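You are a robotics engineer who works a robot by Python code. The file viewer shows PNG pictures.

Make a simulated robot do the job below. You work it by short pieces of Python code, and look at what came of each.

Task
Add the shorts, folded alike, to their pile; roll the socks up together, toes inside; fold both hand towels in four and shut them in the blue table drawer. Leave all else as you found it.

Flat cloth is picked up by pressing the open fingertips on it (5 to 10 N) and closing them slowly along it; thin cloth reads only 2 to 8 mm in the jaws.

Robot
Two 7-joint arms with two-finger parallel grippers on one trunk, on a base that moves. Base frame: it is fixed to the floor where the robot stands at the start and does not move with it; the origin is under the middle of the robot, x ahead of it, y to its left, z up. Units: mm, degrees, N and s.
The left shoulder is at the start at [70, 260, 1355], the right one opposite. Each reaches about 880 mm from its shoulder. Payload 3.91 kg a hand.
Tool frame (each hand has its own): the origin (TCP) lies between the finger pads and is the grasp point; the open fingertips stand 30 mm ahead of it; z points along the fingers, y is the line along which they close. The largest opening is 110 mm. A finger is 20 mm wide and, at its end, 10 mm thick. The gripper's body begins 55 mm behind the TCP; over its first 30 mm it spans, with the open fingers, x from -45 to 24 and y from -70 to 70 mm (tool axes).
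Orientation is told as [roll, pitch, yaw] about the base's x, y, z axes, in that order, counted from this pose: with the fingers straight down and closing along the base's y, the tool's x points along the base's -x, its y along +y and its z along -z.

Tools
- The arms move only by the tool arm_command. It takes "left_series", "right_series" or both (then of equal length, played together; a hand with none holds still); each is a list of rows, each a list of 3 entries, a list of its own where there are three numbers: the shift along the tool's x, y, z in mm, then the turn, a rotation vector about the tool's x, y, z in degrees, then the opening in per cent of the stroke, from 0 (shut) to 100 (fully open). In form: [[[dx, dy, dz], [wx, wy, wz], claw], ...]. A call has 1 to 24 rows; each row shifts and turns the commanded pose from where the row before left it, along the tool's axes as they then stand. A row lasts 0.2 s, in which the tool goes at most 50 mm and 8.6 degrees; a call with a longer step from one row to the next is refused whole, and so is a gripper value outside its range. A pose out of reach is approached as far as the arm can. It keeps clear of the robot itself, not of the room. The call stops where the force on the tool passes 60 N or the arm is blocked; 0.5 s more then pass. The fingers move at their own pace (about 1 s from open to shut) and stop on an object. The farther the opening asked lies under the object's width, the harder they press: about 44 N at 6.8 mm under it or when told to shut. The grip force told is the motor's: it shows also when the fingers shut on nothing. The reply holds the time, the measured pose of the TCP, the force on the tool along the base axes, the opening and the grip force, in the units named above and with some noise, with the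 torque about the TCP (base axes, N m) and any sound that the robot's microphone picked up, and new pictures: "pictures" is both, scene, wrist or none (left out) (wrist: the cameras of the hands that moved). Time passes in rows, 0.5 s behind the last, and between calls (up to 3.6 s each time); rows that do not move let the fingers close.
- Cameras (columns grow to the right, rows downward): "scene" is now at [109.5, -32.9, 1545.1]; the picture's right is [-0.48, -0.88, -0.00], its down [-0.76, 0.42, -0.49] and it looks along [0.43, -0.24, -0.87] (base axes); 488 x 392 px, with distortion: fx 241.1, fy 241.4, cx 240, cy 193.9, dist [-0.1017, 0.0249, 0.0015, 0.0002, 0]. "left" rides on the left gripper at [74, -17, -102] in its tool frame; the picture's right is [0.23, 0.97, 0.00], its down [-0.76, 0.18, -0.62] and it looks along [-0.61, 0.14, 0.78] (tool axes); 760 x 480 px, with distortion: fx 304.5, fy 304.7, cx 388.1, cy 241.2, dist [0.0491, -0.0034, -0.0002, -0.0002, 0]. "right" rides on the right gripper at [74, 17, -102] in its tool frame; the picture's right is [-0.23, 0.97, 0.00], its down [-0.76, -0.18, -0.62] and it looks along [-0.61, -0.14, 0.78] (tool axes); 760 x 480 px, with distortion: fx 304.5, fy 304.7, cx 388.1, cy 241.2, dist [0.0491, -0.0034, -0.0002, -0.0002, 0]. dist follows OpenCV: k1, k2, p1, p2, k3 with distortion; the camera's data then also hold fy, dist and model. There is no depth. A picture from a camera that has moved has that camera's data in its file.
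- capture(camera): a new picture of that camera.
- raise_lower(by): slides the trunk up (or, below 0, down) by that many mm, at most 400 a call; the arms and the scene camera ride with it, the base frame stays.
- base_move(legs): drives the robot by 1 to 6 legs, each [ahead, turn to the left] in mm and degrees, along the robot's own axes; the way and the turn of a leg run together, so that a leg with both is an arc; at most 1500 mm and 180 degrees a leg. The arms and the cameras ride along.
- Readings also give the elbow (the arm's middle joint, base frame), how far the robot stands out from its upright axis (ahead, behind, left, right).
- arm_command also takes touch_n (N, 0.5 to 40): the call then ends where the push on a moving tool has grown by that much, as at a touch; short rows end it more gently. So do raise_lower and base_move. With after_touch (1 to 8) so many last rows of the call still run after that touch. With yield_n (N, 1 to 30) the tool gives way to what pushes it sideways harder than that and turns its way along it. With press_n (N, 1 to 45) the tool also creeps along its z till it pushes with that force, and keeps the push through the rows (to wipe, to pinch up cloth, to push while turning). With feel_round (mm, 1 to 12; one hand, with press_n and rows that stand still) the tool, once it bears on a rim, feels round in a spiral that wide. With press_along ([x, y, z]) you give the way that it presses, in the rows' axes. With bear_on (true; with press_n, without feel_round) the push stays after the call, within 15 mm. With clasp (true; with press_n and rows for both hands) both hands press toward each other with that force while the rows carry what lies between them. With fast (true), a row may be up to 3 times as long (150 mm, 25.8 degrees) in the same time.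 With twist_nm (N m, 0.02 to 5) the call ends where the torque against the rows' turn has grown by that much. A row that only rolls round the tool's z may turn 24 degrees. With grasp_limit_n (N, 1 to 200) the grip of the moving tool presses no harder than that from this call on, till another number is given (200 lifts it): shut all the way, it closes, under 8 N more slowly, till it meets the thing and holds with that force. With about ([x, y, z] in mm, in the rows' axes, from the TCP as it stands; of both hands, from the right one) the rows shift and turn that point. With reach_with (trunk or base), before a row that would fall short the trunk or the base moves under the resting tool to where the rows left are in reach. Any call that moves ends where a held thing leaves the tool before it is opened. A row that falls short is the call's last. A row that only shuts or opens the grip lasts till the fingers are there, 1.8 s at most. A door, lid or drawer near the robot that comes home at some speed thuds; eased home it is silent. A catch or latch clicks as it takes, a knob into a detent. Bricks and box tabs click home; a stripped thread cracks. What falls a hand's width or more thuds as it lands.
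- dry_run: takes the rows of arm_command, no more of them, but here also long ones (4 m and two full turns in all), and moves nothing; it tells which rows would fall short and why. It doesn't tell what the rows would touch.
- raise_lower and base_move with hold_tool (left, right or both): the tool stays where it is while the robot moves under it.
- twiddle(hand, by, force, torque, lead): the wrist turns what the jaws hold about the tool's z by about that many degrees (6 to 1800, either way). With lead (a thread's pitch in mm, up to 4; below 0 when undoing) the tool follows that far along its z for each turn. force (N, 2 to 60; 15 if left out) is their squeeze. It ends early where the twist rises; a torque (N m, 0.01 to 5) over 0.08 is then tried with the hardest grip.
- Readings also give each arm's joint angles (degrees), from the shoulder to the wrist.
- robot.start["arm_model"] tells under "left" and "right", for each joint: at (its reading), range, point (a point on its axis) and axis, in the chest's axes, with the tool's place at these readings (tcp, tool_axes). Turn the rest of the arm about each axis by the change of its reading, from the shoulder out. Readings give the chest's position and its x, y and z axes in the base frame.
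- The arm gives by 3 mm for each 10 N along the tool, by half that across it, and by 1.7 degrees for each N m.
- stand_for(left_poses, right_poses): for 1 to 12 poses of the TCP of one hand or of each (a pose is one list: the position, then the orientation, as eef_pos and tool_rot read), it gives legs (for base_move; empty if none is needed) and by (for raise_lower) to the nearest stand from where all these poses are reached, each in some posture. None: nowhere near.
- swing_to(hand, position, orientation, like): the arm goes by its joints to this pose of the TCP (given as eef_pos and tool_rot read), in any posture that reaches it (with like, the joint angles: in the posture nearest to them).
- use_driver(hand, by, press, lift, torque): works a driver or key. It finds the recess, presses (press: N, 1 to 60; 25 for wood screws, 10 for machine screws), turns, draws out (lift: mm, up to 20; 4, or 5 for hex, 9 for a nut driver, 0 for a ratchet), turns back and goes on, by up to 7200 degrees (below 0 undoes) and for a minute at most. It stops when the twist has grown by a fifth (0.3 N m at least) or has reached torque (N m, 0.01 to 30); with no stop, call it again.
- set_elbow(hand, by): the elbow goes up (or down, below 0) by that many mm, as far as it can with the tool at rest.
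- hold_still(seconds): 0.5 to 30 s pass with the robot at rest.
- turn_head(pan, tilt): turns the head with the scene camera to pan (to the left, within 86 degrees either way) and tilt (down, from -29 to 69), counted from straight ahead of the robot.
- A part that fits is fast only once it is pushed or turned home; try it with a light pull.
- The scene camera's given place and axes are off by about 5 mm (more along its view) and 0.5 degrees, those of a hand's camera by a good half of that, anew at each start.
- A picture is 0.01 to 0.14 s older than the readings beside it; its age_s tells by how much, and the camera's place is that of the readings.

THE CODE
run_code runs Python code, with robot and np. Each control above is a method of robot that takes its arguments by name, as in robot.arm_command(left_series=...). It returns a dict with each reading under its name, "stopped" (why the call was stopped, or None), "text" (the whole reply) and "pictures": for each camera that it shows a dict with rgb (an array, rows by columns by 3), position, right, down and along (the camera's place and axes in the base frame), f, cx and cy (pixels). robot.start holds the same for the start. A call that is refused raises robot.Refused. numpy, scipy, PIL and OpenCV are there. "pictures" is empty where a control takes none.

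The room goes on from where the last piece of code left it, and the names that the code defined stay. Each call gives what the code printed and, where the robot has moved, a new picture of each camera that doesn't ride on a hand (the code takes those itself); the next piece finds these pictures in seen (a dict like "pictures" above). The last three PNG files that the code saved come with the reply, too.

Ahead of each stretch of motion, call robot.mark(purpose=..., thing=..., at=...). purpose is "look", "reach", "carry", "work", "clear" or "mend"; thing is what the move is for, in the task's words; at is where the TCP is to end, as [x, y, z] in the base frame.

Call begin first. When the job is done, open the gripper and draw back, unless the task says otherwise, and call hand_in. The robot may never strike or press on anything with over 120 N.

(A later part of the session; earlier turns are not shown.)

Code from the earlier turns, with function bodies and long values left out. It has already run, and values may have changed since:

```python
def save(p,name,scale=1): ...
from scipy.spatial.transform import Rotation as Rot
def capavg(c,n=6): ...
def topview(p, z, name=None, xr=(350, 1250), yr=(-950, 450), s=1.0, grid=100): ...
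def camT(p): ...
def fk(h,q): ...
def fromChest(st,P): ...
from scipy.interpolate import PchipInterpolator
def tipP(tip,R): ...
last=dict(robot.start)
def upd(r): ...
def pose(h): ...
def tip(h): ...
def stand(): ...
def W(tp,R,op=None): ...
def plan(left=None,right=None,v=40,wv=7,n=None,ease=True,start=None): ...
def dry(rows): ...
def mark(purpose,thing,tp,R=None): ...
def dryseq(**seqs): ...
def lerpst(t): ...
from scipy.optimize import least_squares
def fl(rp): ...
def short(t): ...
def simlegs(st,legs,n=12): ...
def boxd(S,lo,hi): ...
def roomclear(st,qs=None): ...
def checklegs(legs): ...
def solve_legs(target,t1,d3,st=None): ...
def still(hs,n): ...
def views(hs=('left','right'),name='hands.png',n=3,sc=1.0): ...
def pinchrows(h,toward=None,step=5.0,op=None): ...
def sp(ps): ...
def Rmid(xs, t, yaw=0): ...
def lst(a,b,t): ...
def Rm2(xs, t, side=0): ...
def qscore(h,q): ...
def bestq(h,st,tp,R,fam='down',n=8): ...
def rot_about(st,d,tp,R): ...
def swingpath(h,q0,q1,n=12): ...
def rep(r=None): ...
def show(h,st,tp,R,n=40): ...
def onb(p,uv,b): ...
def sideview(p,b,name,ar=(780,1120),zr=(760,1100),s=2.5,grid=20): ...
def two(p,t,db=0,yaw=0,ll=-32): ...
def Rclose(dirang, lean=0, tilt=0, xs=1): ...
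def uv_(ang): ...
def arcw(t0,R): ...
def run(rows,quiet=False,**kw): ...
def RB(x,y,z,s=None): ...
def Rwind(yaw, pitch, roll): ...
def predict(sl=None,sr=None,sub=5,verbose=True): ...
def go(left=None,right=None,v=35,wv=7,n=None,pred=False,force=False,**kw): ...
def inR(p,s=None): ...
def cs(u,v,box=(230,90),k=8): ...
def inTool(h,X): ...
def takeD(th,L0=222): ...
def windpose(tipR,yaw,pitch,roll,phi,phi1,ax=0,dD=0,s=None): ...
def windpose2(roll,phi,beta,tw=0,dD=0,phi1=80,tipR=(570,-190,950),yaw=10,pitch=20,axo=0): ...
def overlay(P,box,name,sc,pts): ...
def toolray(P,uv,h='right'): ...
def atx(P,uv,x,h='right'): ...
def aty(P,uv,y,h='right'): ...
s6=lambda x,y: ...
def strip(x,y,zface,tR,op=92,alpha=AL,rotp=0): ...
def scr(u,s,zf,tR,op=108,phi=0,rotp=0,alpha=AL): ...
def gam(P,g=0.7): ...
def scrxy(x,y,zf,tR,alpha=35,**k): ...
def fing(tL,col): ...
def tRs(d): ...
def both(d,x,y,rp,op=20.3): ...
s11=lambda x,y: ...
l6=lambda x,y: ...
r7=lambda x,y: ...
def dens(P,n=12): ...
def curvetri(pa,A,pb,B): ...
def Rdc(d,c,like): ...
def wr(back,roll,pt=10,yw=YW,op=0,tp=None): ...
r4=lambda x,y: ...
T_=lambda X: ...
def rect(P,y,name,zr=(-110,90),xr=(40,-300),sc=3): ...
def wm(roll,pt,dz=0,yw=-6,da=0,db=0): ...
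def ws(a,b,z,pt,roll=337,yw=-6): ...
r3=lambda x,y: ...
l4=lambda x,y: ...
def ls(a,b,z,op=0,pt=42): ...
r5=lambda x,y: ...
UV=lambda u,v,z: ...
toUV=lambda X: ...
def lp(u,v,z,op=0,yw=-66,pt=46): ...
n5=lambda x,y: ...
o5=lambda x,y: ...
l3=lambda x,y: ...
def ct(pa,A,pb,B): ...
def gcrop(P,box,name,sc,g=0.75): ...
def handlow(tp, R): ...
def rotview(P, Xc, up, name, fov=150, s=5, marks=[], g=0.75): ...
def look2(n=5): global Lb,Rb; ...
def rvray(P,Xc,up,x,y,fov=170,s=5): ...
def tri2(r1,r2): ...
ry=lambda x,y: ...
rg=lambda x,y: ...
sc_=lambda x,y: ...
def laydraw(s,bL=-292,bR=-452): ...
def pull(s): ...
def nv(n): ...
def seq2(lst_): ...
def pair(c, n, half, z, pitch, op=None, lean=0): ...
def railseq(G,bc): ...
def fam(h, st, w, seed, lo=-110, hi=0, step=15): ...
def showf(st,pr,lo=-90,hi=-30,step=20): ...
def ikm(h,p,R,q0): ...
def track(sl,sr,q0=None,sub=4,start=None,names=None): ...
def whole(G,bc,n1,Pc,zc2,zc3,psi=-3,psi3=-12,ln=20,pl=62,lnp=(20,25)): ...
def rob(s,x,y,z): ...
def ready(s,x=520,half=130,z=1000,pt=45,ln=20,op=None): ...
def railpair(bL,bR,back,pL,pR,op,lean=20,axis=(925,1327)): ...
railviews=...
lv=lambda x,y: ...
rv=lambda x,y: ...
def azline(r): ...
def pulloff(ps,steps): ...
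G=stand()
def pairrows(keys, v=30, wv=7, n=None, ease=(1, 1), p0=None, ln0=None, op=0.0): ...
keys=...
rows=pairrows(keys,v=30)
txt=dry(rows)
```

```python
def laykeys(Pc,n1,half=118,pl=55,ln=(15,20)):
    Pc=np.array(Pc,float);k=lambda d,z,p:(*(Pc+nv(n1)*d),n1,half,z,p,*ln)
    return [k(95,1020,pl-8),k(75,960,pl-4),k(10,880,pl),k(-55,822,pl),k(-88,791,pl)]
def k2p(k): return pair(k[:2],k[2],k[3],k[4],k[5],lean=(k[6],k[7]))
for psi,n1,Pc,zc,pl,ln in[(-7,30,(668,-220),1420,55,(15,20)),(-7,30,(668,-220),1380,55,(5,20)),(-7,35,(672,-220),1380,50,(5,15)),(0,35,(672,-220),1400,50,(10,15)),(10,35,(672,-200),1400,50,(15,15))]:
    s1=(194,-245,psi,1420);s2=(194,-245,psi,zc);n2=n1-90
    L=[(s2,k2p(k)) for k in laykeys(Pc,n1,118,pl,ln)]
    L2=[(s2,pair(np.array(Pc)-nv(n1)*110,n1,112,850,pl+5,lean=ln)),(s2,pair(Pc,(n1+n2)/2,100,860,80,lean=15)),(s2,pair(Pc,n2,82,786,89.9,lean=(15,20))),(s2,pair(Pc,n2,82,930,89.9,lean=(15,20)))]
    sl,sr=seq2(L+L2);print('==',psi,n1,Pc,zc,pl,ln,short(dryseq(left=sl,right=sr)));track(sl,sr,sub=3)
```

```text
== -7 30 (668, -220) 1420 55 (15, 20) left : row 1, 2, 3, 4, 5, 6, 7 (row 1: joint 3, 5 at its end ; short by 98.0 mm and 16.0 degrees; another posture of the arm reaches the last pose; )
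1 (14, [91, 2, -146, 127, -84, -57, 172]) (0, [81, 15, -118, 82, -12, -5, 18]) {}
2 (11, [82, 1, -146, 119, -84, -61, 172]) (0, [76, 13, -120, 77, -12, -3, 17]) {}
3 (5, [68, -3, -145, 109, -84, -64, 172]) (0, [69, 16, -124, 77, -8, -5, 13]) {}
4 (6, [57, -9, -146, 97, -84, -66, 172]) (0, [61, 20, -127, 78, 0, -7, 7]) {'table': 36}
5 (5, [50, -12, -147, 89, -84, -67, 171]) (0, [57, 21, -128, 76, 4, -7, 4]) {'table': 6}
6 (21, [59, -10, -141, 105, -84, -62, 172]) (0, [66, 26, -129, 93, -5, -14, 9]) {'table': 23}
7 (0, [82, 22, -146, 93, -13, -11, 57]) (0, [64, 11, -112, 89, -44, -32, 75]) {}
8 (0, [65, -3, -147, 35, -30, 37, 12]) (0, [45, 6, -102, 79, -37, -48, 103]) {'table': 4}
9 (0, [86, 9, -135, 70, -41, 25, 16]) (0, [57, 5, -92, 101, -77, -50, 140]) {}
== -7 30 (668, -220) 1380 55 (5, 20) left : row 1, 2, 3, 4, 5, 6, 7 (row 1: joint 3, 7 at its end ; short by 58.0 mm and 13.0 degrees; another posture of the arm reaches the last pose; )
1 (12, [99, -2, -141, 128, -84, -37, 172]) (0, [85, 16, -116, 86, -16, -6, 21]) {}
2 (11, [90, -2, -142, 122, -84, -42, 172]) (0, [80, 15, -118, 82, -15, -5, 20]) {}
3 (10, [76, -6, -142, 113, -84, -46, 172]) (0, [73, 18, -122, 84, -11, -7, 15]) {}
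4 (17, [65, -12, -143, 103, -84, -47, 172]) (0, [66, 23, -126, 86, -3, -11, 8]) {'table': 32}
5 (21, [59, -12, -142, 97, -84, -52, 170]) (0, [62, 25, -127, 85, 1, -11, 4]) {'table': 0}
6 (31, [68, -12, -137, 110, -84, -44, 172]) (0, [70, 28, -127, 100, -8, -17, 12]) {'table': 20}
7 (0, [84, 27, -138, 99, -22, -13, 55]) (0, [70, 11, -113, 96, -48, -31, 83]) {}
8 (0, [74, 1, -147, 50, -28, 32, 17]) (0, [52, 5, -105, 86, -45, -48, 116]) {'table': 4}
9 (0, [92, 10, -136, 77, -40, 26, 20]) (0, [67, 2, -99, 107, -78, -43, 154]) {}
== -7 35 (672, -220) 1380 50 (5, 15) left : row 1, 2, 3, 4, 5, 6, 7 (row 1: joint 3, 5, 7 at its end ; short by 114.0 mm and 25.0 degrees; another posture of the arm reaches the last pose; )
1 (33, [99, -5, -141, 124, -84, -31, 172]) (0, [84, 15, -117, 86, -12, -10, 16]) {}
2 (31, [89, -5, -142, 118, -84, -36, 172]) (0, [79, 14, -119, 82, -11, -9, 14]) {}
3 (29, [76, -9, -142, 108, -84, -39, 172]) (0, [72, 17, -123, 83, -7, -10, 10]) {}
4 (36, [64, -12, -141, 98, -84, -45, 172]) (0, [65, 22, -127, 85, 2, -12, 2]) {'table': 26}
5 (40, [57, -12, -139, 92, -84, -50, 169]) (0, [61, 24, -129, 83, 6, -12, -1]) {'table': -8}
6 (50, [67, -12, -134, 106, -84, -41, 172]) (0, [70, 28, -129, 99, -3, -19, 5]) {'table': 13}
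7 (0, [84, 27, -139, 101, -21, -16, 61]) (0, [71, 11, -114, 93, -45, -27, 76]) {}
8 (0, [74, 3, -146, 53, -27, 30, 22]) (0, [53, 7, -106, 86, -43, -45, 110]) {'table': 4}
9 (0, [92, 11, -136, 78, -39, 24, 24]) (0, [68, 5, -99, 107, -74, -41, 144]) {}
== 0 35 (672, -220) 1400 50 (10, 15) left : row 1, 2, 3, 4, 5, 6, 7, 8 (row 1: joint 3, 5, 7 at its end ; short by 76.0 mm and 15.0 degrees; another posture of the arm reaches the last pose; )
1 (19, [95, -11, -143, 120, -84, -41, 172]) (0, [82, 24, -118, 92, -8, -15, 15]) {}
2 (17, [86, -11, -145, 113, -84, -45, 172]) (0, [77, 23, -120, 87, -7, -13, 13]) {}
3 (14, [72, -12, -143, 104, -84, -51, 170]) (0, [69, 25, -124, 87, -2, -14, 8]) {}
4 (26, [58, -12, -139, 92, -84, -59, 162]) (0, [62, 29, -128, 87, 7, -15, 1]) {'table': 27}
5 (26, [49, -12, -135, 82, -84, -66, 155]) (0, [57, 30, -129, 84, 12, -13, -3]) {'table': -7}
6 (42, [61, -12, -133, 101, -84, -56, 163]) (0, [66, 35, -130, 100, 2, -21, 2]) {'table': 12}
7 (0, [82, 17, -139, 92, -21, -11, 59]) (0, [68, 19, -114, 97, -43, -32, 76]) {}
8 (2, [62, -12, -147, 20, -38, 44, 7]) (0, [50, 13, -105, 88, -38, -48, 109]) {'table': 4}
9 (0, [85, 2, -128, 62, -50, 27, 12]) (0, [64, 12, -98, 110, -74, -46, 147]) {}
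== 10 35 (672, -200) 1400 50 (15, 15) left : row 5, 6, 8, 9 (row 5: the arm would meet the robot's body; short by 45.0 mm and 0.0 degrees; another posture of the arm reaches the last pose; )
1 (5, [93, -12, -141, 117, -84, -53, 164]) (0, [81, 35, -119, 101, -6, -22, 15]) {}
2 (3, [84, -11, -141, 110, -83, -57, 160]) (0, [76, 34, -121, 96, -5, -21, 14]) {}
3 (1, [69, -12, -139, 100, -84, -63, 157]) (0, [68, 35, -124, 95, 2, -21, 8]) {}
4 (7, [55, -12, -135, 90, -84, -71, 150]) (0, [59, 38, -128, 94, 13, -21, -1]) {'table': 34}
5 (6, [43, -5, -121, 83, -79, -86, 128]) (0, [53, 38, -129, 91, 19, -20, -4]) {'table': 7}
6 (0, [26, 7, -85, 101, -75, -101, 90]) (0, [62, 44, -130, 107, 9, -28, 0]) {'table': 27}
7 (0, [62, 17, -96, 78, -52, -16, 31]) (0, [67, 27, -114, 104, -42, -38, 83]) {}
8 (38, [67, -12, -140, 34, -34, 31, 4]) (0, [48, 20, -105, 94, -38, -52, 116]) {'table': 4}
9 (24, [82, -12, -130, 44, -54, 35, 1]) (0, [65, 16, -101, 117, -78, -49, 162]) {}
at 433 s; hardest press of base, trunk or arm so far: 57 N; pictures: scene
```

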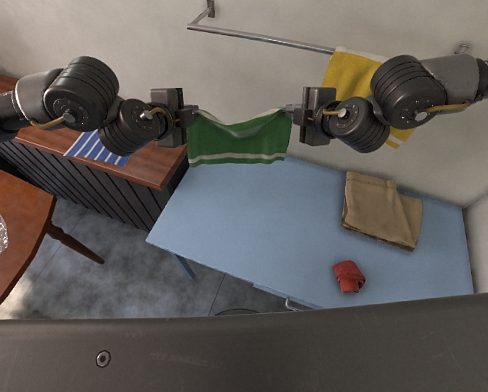

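```python
def cand(psi,n1,pl,zc,ln,pre=True):
    Pc=np.array([500+140*abs(np.sin(np.radians(n1)))+110*np.cos(np.radians(n1)),-222]);s2=(194,-245,psi,zc);n2=n1-90
    L=[(s2,pair(rob(s2,575,40,0)[:2],psi+8,118,1075,pl-12,lean=20))] if pre else []
    L+=[(s2,k2p(k)) for k in laykeys(Pc,n1,118,pl,ln)]
    L2=[(s2,pair(np.array(Pc)-nv(n1)*105,n1,112,845,pl+3,lean=ln)),(s2,pair(Pc,(n1+n2)/2,100,860,80,lean=15)),(s2,pair(Pc,n2,82,786,89.9,lean=(15,20))),(s2,pair(Pc,n2,82,930,89.9,lean=(15,20)))]
    return seq2(L+L2)
for psi in(-10,-3):
  for n1 in(10,20,30):
    for pl in(60,75):
      for zc in (1420,1360):
        sl,sr=cand(psi,n1,pl,zc,(20,20));print(psi,n1,pl,zc,short(dryseq(left=sl,right=sr))[:150])
```

```text
-10 10 60 1420 every row is in reach
-10 10 60 1360 right : row 10 (row 10: joint 5, 7 at its end ; short by 89.0 mm and 0.0 degrees; another posture of the arm reaches the last pose; )
-10 10 75 1420 every row is in reach
-10 10 75 1360 right : row 10 (row 10: joint 5, 7 at its end ; short by 89.0 mm and 0.0 degrees; another posture of the arm reaches the last pose; )
-10 20 60 1420 every row is in reach
-10 20 60 1360 right : row 10 (row 10: joint 5, 7 at its end ; short by 13.0 mm and 0.0 degrees; another posture of the arm reaches the last pose; )
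-10 20 75 1420 every row is in reach
-10 20 75 1360 right : row 10 (row 10: joint 5, 7 at its end ; short by 13.0 mm and 0.0 degrees; another posture of the arm reaches the last pose; )
-10 30 60 1420 left : row 2, 3 (row 2: joint 3, 5, 7 at its end ; short by 16.0 mm and 3.0 degrees; another posture of the arm reaches the last pose; )
-10 30 60 1360 left : row 2, 3, 4, 5, 6, 7, 8 (row 2: joint 5, 7 at its end ; short by 23.0 mm and 5.0 degrees; another posture of the arm reaches the last pose; )
-10 30 75 1420 every row is in reach
-10 30 75 1360 every row is in reach
-3 10 60 1420 left : row 9 (row 9: joint 3 at its end ; short by 10.0 mm and 4.0 degrees; another posture of the arm reaches the last pose; )
-3 10 60 1360 right : row 10 (row 10: joint 5, 7 at its end ; short by 115.0 mm and 0.0 degrees; another posture of the arm reaches the last pose; )
-3 10 75 1420 left : row 9 (row 9: joint 3 at its end ; short by 10.0 mm and 4.0 degrees; another posture of the arm reaches the last pose; )
-3 10 75 1360 right : row 10 (row 10: joint 5, 7 at its end ; short by 115.0 mm and 0.0 degrees; another posture of the arm reaches the last pose; )
-3 20 60 1420 left : row 9 (row 9: joint 3 at its end ; short by 9.0 mm and 4.0 degrees; another posture of the arm reaches the last pose; )
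-3 20 60 1360 right : row 10 (row 10: joint 5, 7 at its end ; short by 55.0 mm and 0.0 degrees; another posture of the arm reaches the last pose; )
-3 20 75 1420 left : row 9 (row 9: joint 3 at its end ; short by 9.0 mm and 4.0 degrees; another posture of the arm reaches the last pose; )
-3 20 75 1360 right : row 10 (row 10: joint 5, 7 at its end ; short by 55.0 mm and 0.0 degrees; another posture of the arm reaches the last pose; )
-3 30 60 1420 left : row 9 (row 9: joint 3 at its end ; short by 5.0 mm and 2.0 degrees; another posture of the arm reaches the last pose; )
-3 30 60 1360 left : row 5, 6, 7 (row 5: joint 5, 7 at its end ; short by 44.0 mm and 0.0 degrees; another posture of the arm reaches the last pose; )
-3 30 75 1420 left : row 9 (row 9: joint 3 at its end ; short by 5.0 mm and 2.0 degrees; another posture of the arm reaches the last pose; )
-3 30 75 1360 every row is in reach
at 433 s; hardest press of base, trunk or arm so far: 57 N; pictures: scene
```

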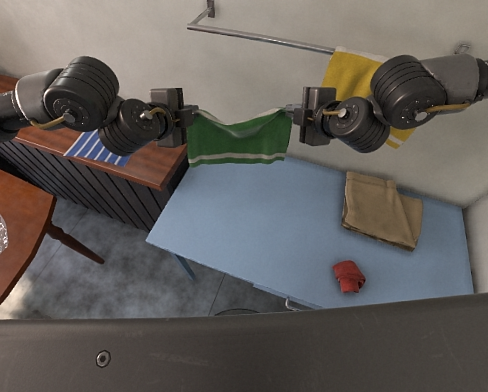

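```python
legs=[[0,float(-10-stand()[2])]];checklegs(legs)
mark('carry','green hand towel',rob((194,-245,-10),590,-140,1239))
r=upd(robot.base_move(legs=legs));rep(r)
S=camT(capavg('scene',3));save(S,'s.png',2)
Pc=np.array([651,-207.]);n1=20;s2=stand()
keys=[(*rob(s2,580,30,0)[:2],s2[2]+8,117,1085,48,20,20)]+laykeys(Pc,n1,118,62,(20,20))
rows=pairrows(keys,v=30);print(len(rows['left']),dry(rows))
L=[(s2,k2p(k)) for k in keys]+[(s2,pair(np.array(Pc)-nv(n1)*105,n1,112,845,65,lean=20)),(s2,pair(Pc,n1-45,100,860,80,lean=15)),(s2,pair(Pc,n1-90,82,786,89.9,lean=(15,20))),(s2,pair(Pc,n1-90,82,930,89.9,lean=(15,20)))]
sl,sr=seq2(L);print(short(dryseq(left=sl,right=sr)));track(sl,sr,sub=3);
```

```text
[ 194.2 -245.4  -10.  1419.9] {'cab': 258, 'towel': 104, 'counter': 359, 'wallR': 79, 'wall': 266, 'table': 440, 'b_cab': 36, 'b_bin': 53, 'b_leg': 256}
left tip [ 789.8 -271.5 1239.3] rpy [  59.6  -10.3 -118.8] F [ 0.3 -0.6 -0.1] op 5.9 gf 24.7 q [ 84  32 -82 125 -63 -55  62] elb [ 668.  111. 1387.]
right tip [ 744.4 -489.2 1239. ] rpy [-59.6 -10.5  95.1] F [-1.6  3.3  0.1] op 4.9 gf 27.0 q [ 104   39 -113  130  -38  -54   62] elb [ 478. -779. 1485.]
stand [ 193.6 -242.3  -10.  1419.9] t 435.8
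24 every row is in reach
every row is in reach
1 (0, [69, 39, -87, 120, -51, -55, 56]) (0, [88, 32, -115, 110, -23, -35, 43]) {}
2 (0, [62, 49, -94, 131, -62, -69, 88]) (0, [82, 12, -116, 87, -22, -13, 32]) {}
3 (0, [51, 52, -97, 125, -22, -68, 50]) (0, [77, 11, -119, 82, -20, -12, 30]) {}
4 (0, [43, 46, -112, 118, 20, -66, 22]) (0, [70, 13, -123, 83, -16, -14, 26]) {}
5 (0, [35, 35, -124, 109, 52, -65, 4]) (0, [62, 16, -127, 85, -7, -19, 20]) {'table': 39}
6 (0, [31, 30, -126, 103, 58, -64, 2]) (0, [58, 17, -129, 84, -2, -20, 16]) {'table': 8}
7 (0, [31, 29, -127, 115, 79, -69, -20]) (0, [64, 20, -128, 97, -10, -25, 22]) {'table': 26}
8 (0, [67, 37, -113, 92, -35, -13, 31]) (0, [60, 6, -108, 91, -51, -41, 87]) {}
9 (0, [65, 2, -137, 39, -40, 30, -5]) (0, [41, 0, -101, 76, -39, -55, 111]) {'table': 4}
10 (0, [85, 13, -129, 74, -49, 20, 5]) (0, [56, -5, -95, 97, -84, -53, 158]) {}
at 437 s; hardest press of base, trunk or arm so far: 57 N; pictures: scene, s.png
```

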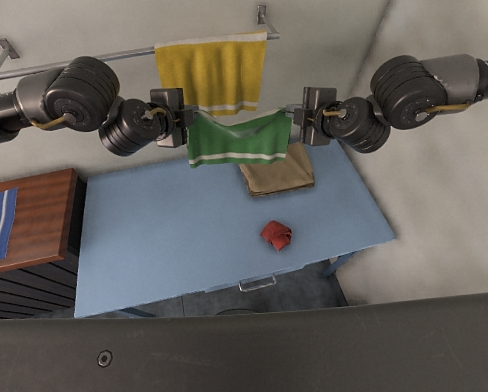

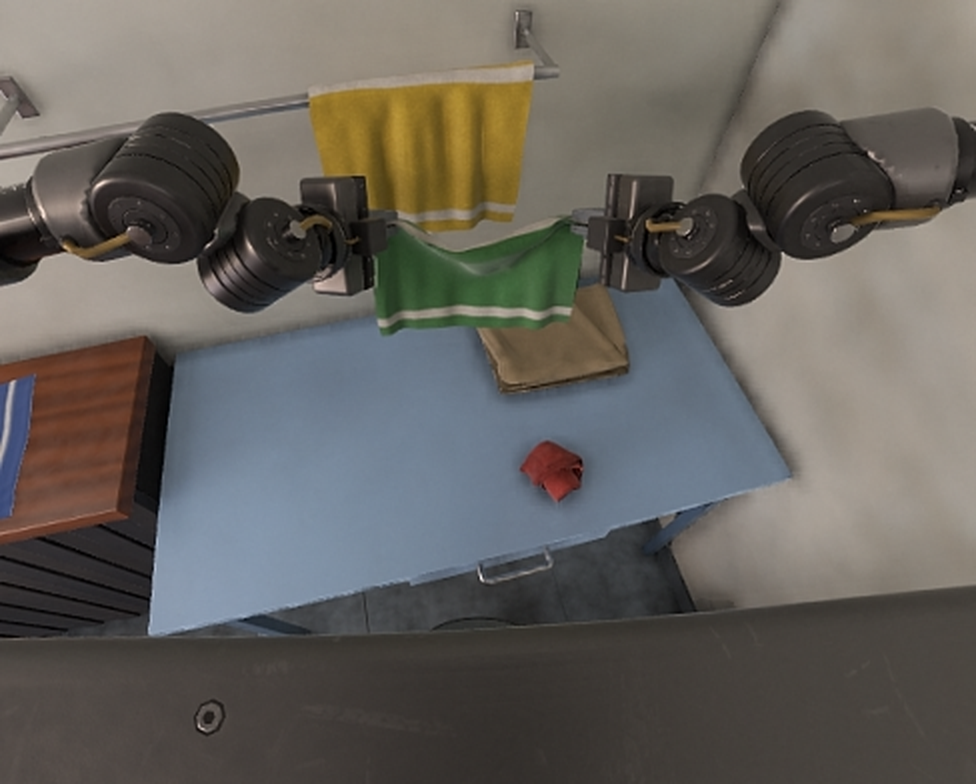

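```python
def laykeys(Pc,n1,half=118,pl=62,ln=(20,20)):
    Pc=np.array(Pc,float);k=lambda d,z,p:(*(Pc+nv(n1)*d),n1,half,z,p,*ln)
    return [k(122,1005,pl-6),k(92,962,pl-3),k(15,884,pl),k(-55,820,pl),k(-88,791.5,pl)]
LK=laykeys(Pc,n1,119)
keys=[(*rob(s2,590,45,0)[:2],s2[2]+10,117,1095,46,20,20),LK[0]]
sl,sr=seq2([(s2,k2p(k)) for k in keys+LK[1:]]);print(short(dryseq(left=sl,right=sr)))
rows=pairrows(keys,v=32);txt=dry(rows);print(len(rows['left']),txt)
if 'every' in txt:
    mark('carry','green hand towel',*k2p(LK[0])[1][:2])
    r=run(rows)
    S=camT(capavg('scene',3));Lb,Rb=views(['left','right'],'v.png',2);rotview(S,[760,-170,910],[0,0,1],'s.png',420,2,[],0.9)
```

```text
every row is in reach
13 every row is in reach
left tip [ 725.6  -53.2 1004.6] rpy [ 35.6 -16.3 -81.6] F [ 0.4 -0.4 -0.1] op 5.2 gf 22.2 q [ 56  54 -88 125 -44 -62  64] elb [ 557.  250. 1283.]
right tip [ 805.5 -275.  1005.6] rpy [-36.  -16.4 121.4] F [-1.9  1.9 -0.3] op 4.9 gf 26.5 q [  80    8 -114   77  -24   -8   30] elb [ 577. -598. 1344.]
stand [ 193.6 -242.3  -10.  1419.9] t 440.4
at 441 s; hardest press of base, trunk or arm so far: 57 N; pictures: scene, v.png, s.png
```

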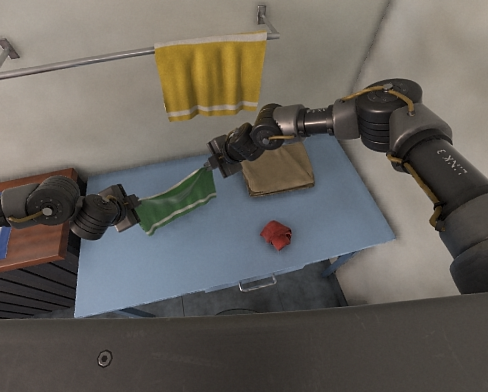

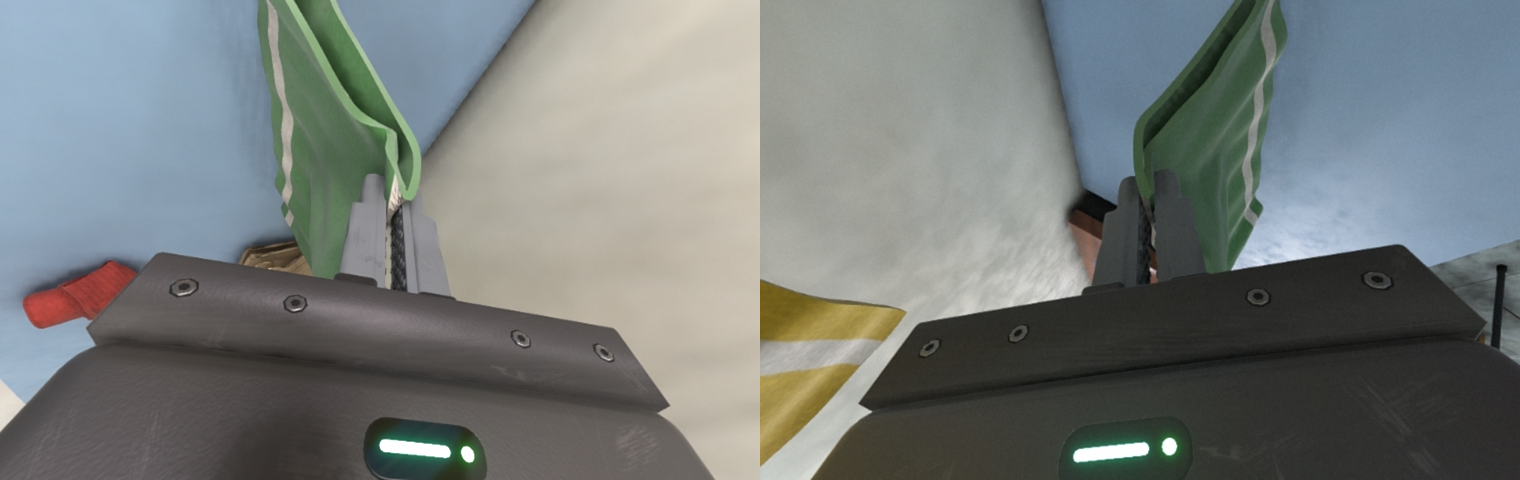

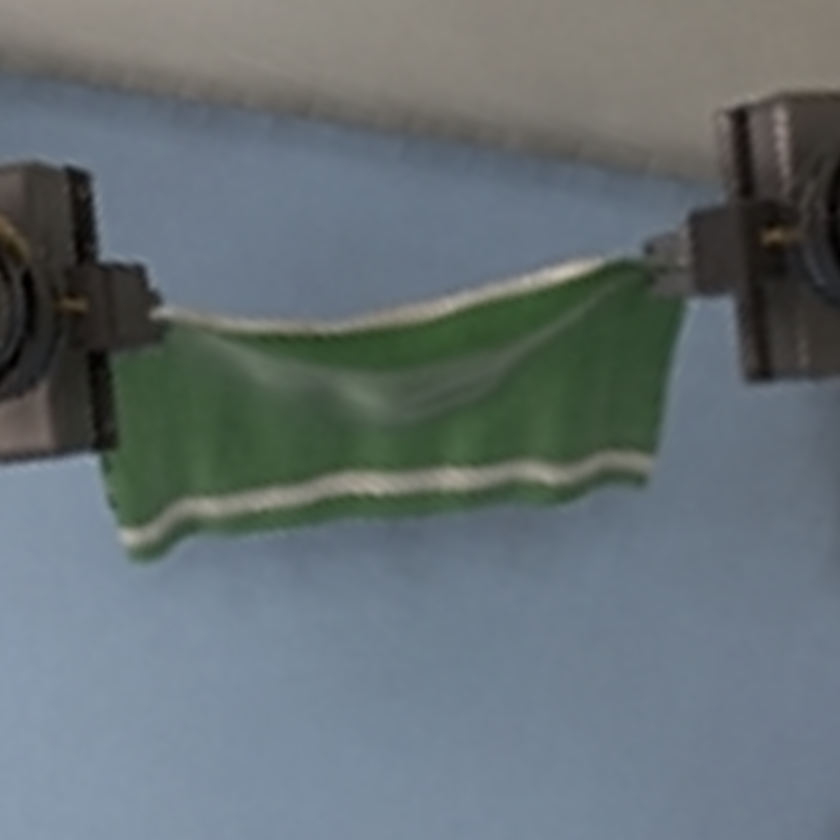

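```python
LK=laykeys(Pc,n1,120.5)
rows=pairrows(LK[1:],v=24);txt=dry(rows);print(len(rows['left']),txt)
def releaserows(n_,steps):
    rows={}
    for h in('left','right'):
        R=pose(h)[1];rows[h]=[[(R.T@np.r_[-nv(n_)*bk,upz]).tolist(),[0,0,0],o/1.1] for bk,upz,o in steps]
    return rows
if 'every' in txt:
    mark('work','green hand towel',*k2p(LK[-1])[1][:2])
    r=run(rows)
    S=camT(capavg('scene',3));Lb,Rb=views(['left','right'],'v.png',2);topview(S,786,'s.png',(470,830),(-420,0),2.2,50)
```

```text
15 every row is in reach
left tip [ 528.1 -124.4  792. ] rpy [ 29.9 -17.8 -79.7] F [1.8 0.3 5.1] op 5.6 gf 23.3 q [  24   33 -117  103   57  -60   -4] elb [ 462.  156. 1111.]
right tip [ 609.3 -352.   793.1] rpy [-29.4 -17.7 119.7] F [-1.6  2.2  0.6] op 4.9 gf 26.3 q [  56   19 -124   84   -5  -19   13] elb [ 486. -662. 1201.]
stand [ 193.6 -242.3  -10.  1420.3] t 444.5
at 444 s; hardest press of base, trunk or arm so far: 57 N; pictures: scene, v.png, s.png
```

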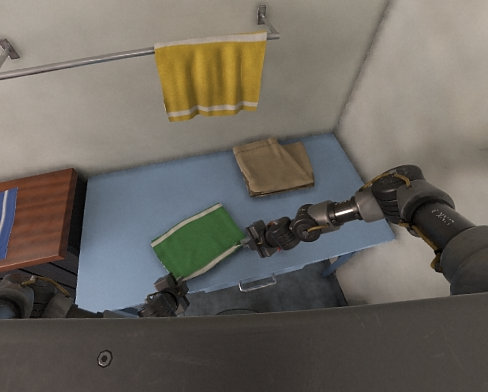

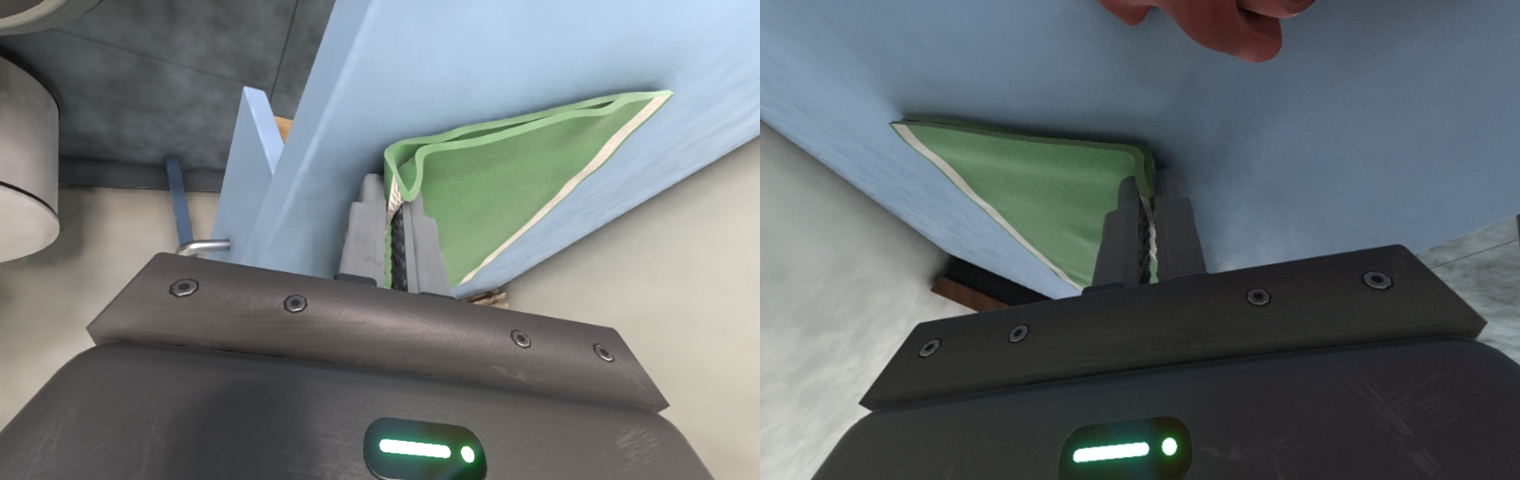

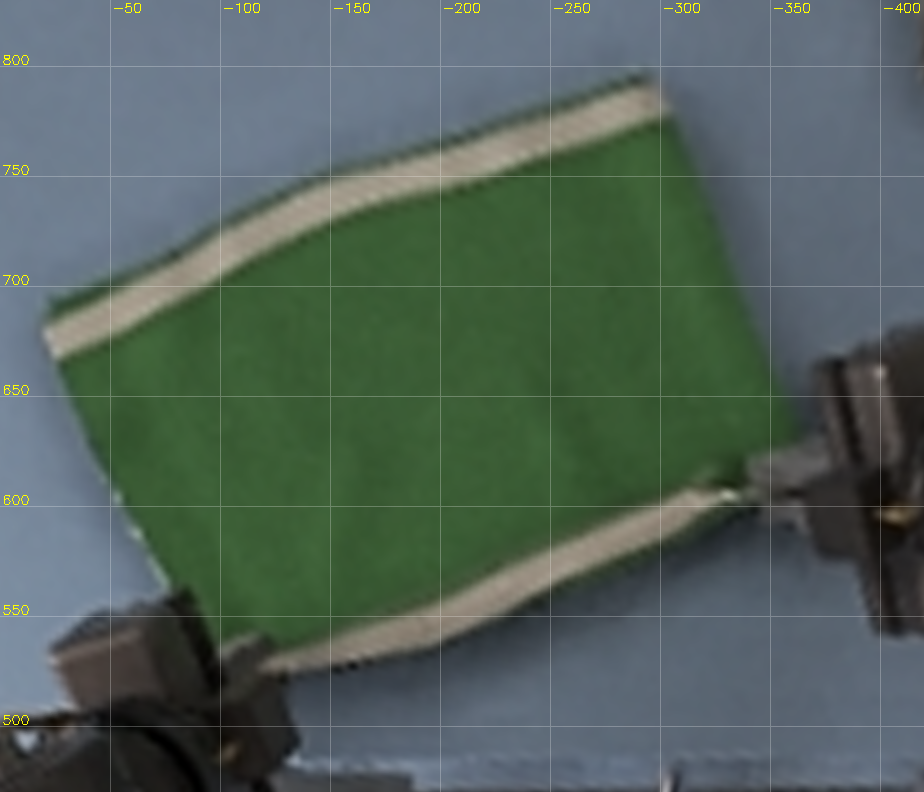

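```python
s2=stand()
def RH(p,ln=12,n=0): return pair((0,0),n,0,0,p,lean=ln)[1][1]
bar=np.array([468,-385,697.])
up_=pair(Pc-nv(n1)*135,n1,120,850,62,lean=20)
lw=W([600,-50,930],pair((0,0),-15,0,0,65,lean=25)[0][1],60)
R0=RH(40)
sr=[(s2,up_[1][0],up_[1][1]),(s2,np.array([455,-395,835.]),RH(52,15,8)),(s2,bar-R0[:,2]*62,R0),(s2,bar+R0[:,2]*13,R0),(s2,bar+[-130,0,0]+RH(62)[:,2]*13,RH(62)),(s2,bar+[-300,0,0]+RH(76)[:,2]*13,RH(76))]
sl=[(s2,up_[0][0],up_[0][1])]+[(s2,lw[0],lw[1])]*5
print(short(dryseq(left=sl,right=sr)));o=track(sl,sr)
print([fromChest(s2,fk('right',q['right'])[2][3]).round() for q in o])
```

```text
every row is in reach
1 (0, [5, 28, -97, 116, 84, -57, -52]) (0, [60, 27, -125, 103, -6, -30, 12]) {'table': 23}
2 (0, [49, 66, -105, 122, -10, -26, 11]) (0, [35, 33, -130, 111, 49, -47, -32]) {}
3 (0, [49, 66, -105, 122, -10, -26, 11]) (0, [14, 21, -127, 76, 69, -33, -31]) {'table': 38}
4 (0, [49, 66, -105, 122, -10, -26, 11]) (0, [15, 15, -122, 59, 55, -29, -17]) {'table': 20}
5 (0, [49, 66, -105, 122, -10, -26, 11]) (0, [14, 24, -123, 82, 43, -42, -16]) {'table': 44}
6 (0, [49, 66, -105, 122, -10, -26, 11]) (0, [4, 26, -127, 84, 44, -45, -15]) {}
[array([ 480., -708., 1231.]), array([ 354., -725., 1139.]), array([ 268., -636., 1066.]), array([ 286., -596., 1057.]), array([ 266., -649., 1070.]), array([ 196., -652., 1069.])]
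at 444 s; hardest press of base, trunk or arm so far: 57 N; pictures: scene
```

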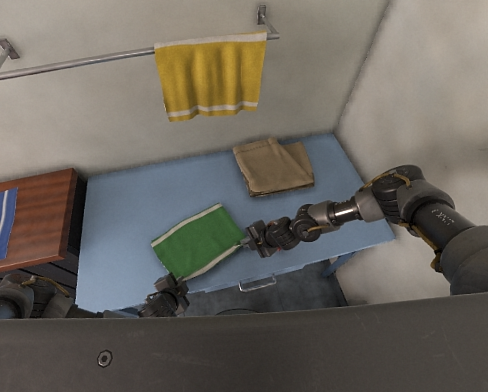

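```python
mark('clear','green hand towel',up_[1][0],up_[1][1])
rows=releaserows(n1,[(0,2,12),(5,3,22),(9,3,32),(12,7,36),(12,16,36),(10,26,40)])
r=run(rows,grasp_limit_n=200)
mark('reach','blue table drawer',bar-R0[:,2]*62,R0)
r=go(left=[W([545,-95,890],pair((0,0),8,0,0,63,lean=22)[0][1],50),lw],right=[W([455,-392,838.],RH(52,15,8),42),W(bar-R0[:,2]*62,R0,42)],v=36)
S=camT(capavg('scene',6));Lb,Rb=views(['left','right'],'v.png',4);topview(S,786,'s.png',(470,830),(-420,0),2.2,50)
rotview(Rb,bar,[0,0,1],'r.png',180,4.5,[([468,b,697],'red') for b in(-325,-355,-385,-415)],0.8);
```

```text
left tip [ 482.2 -141.6  848.2] rpy [ 29.6 -18.  -79.7] F [ 0.3 -0.4  0.1] op 40.2 gf 0.1 q [  5  29 -98 116  83 -57 -50] elb [ 359.  148. 1074.]
right tip [ 563.1 -369.8  849.6] rpy [-29.1 -17.5 120. ] F [-1.8  1.6 -0.1] op 40.2 gf 0.0 q [  58   28 -122  103   -8  -30   11] elb [ 470. -715. 1225.]
stand [ 193.5 -242.3  -10.  1419.7] t 446.9
left tip [600.2 -49.5 930.6] rpy [  27.2  -22.5 -115.9] F [ 0.7 -0.3  0.5] op 58.4 gf 0.1 q [ 42  67 -95 122 -14 -26  10] elb [ 481.  309. 1287.]
right tip [ 422.2 -395.4  735.7] rpy [-50.8  -7.9  99.1] F [-2.   2.9 -0.2] op 40.2 gf 0.1 q [  11   23 -119   76   65  -29  -34] elb [ 247. -640. 1064.]
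stand [ 193.6 -242.3  -10.  1420. ] t 449.6
at 450 s; hardest press of base, trunk or arm so far: 57 N; pictures: scene, v.png, s.png, r.png
```

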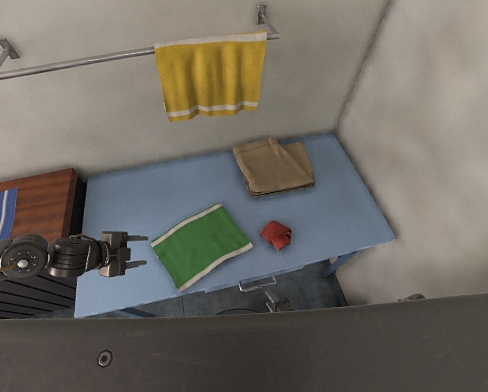

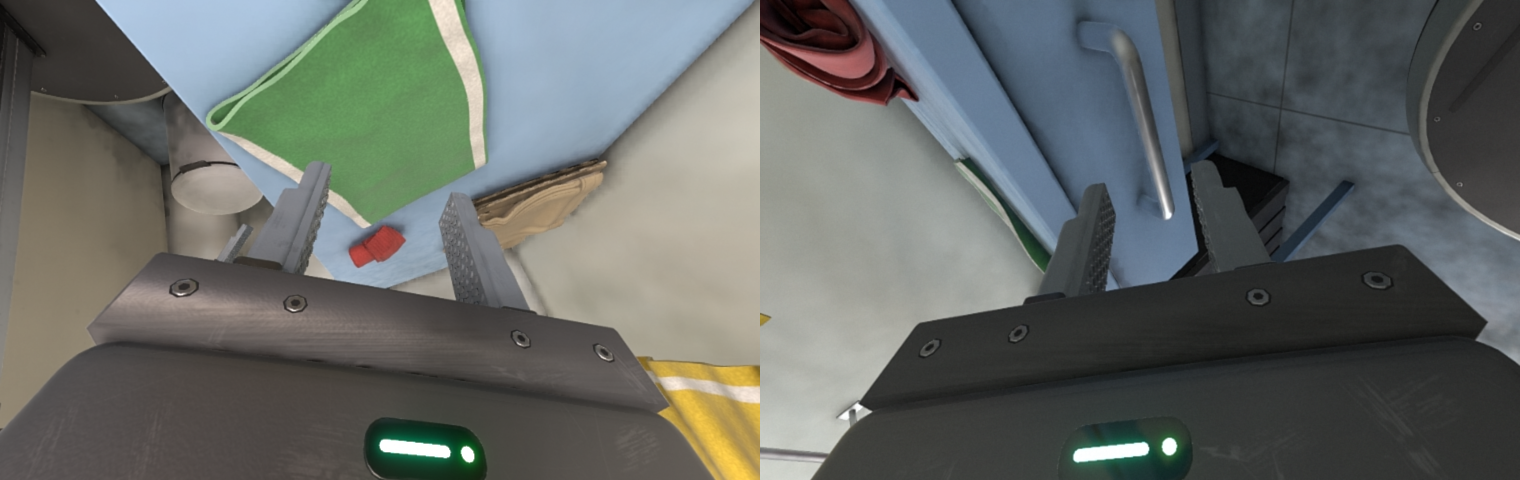

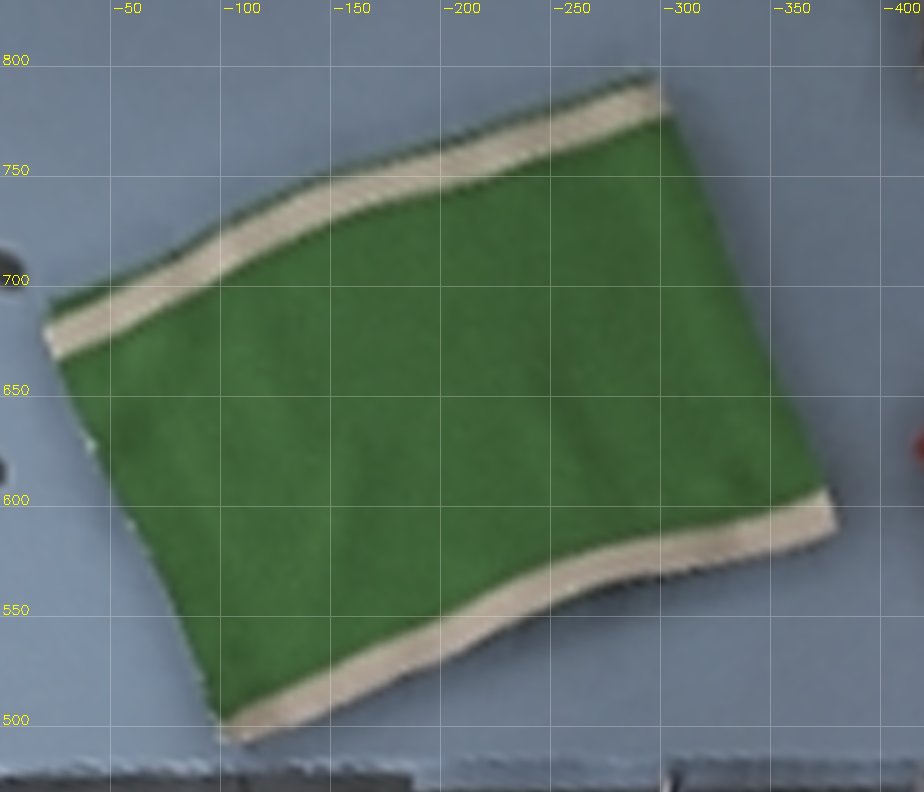

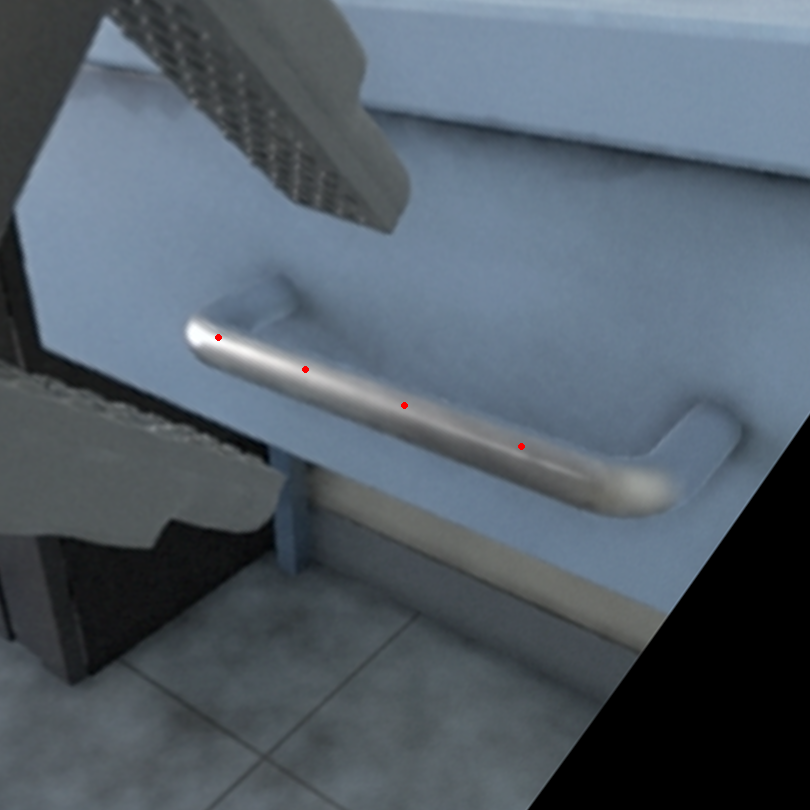

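```python
ST5,LT5=S,Lb
bar=np.array([466.5,-385,695.])
def hp(pull,p,op=0,dep=14): return W(bar+[-pull,0,0]+RH(p)[:,2]*dep,RH(p),op)
mark('reach','blue table drawer',*hp(0,44)[:2])
r=go(right=[hp(0,44,36)],n=5)
if r and not r['stopped']:
    r=run({'right':[[[0,0,0],[0,0,0],0.]]},grasp_limit_n=22)
    print(last['right_opening'])
    if 6<last['right_opening']<14:
        mark('work','blue table drawer',*hp(190,64)[:2])
        r=go(right=[hp(15,44),hp(70,49),hp(130,57),hp(190,64)],n=14)
S=camT(capavg('scene',4));Lb,Rb=views(['left','right'],'v.png',3);save(S,'s.png',2)
```

```text
left tip [600.1 -49.5 930.7] rpy [  27.2  -22.5 -115.9] F [ 0.6 -0.4  0.5] op 58.4 gf 0.1 q [ 42  67 -95 122 -14 -26  10] elb [ 481.  309. 1287.]
right tip [ 476.8 -383.1  685.5] rpy [-46.5  -8.   98.4] F [-1.9  2.8  0.1] op 37.4 gf 0.2 q [  15   17 -115   64   48  -29  -20] elb [ 281. -609. 1059.]
stand [ 193.6 -242.3  -10.  1419.9] t 451.2
   left_mean force : [0.76, -0.28, 0.52]
   right_mean force : [-0.89, 2.69, 1.66]
left tip [600.2 -49.2 930.5] rpy [  27.2  -22.5 -115.9] F [ 0.7 -0.3  0.6] op 58.4 gf 0.1 q [ 42  67 -95 122 -14 -26  10] elb [ 481.  309. 1287.]
right tip [ 479.1 -382.9  686.8] rpy [-46.6  -7.9  98.8] F [1.8 3.1 3.4] op 11.9 gf 21.2 q [  15   17 -115   64   48  -29  -21] elb [ 282. -611. 1060.]
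stand [ 193.6 -242.3  -10.  1419.9] t 453.0
11.9
left tip [601.2 -49.8 930.1] rpy [  27.1  -22.5 -115.9] F [ 0.3 -0.5  0.8] op 58.4 gf 0.1 q [ 42  67 -95 122 -14 -26  10] elb [ 481.  309. 1287.]
right tip [ 288.2 -385.1  685.2] rpy [-27.3 -10.4  95.5] F [11.3 -5.1 12.4] op 11.9 gf 22.7 q [   6   25 -118   81   48  -39  -24] elb [ 212. -651. 1067.]
stand [ 193.6 -242.3  -10.  1420.2] t 456.2
at 456 s; hardest press of base, trunk or arm so far: 57 N; pictures: scene, v.png, s.png
```

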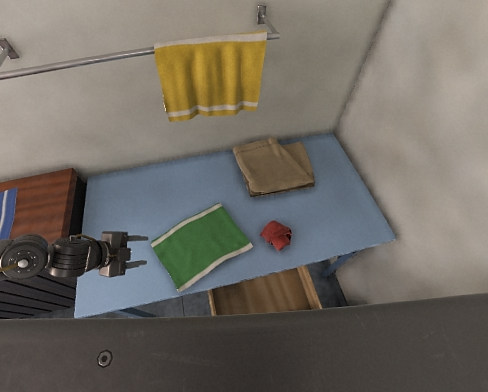

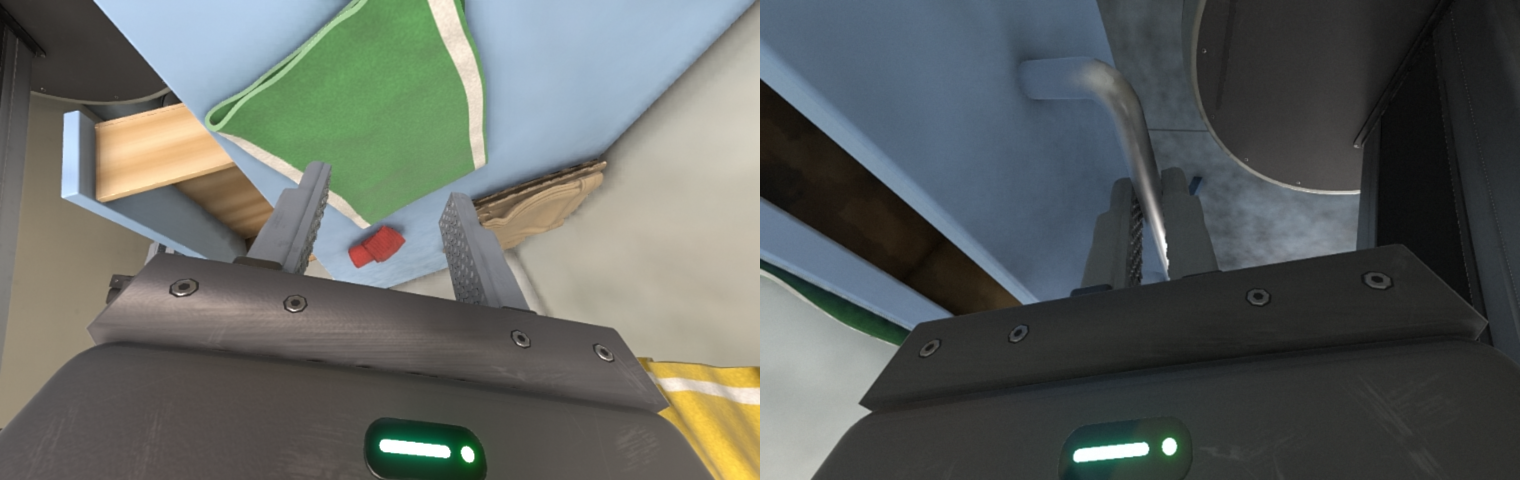

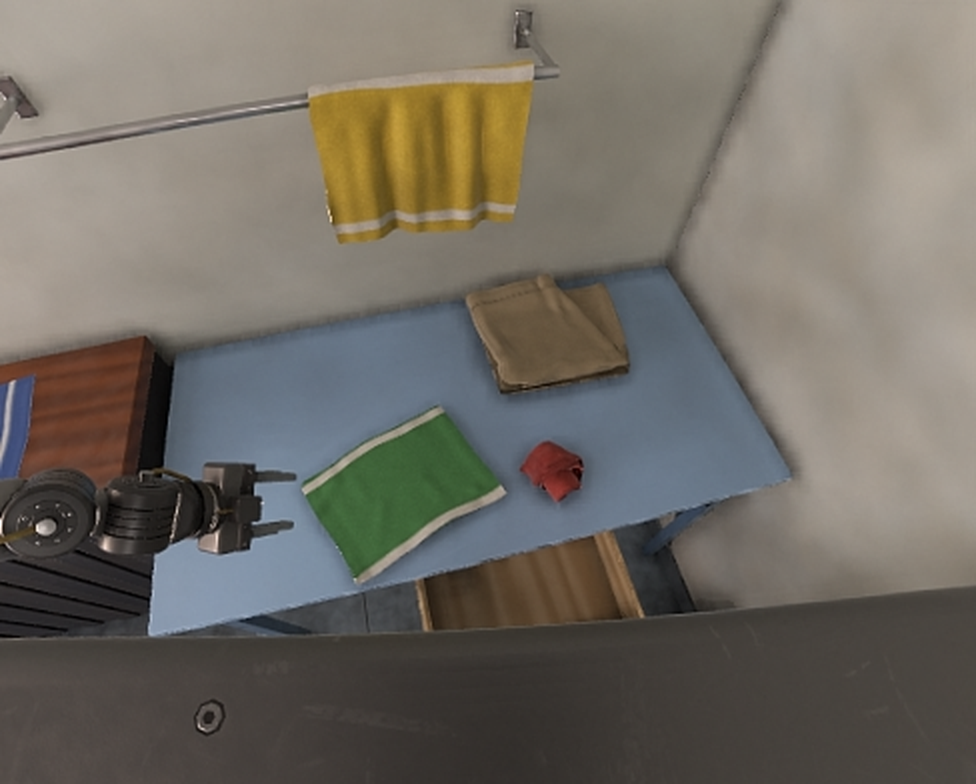

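```python
bar=np.array([466.5,-387.5,697.])
mark('work','blue table drawer',*hp(295,73)[:2])
r=go(right=[hp(215,66),hp(295,73)],n=12,touch_n=14)
print(r['text'][:300] if r else '')
S=camT(capavg('scene',4));Lb,Rb=views(['left','right'],'v.png',3)
rotview(Lb,[340,-330,700],[0,0,1],'l.png',520,2,[],0.8);
```

```text
left tip [601.1 -50.1 930.4] rpy [  27.1  -22.5 -115.9] F [ 0.4 -0.3  0.9] op 58.4 gf 0.1 q [ 43  67 -95 122 -14 -26  10] elb [ 481.  310. 1287.]
right tip [ 174.8 -385.6  683.9] rpy [-17.3 -11.1  93.7] F [11.1 -7.9  7.9] op 11.9 gf 22.1 q [  -1   27 -121   83   47  -42  -22] elb [ 171. -653. 1069.]
stand [ 193.6 -242.3  -10.  1419.4] t 460.9
time_s: 460.9
left_eef_pos: [590.8, 64.5, 955.1]
left_tool_rot: [27.1, -22.5, -106.3]
left_wrist_force: [0.4, -0.2, 0.9]
left_moment: [0.05, 0.09, -0.03]
left_opening: 58.4
left_grasp_force: 0.1
left_joint angles: [42.6, 66.7, -94.9, 121.9, -14.1, -26.3, 10.3]
left_elbow: [423.0, 386.0, 1287.0]
righ
at 461 s; hardest press of base, trunk or arm so far: 57 N; pictures: scene, v.png, l.png
```

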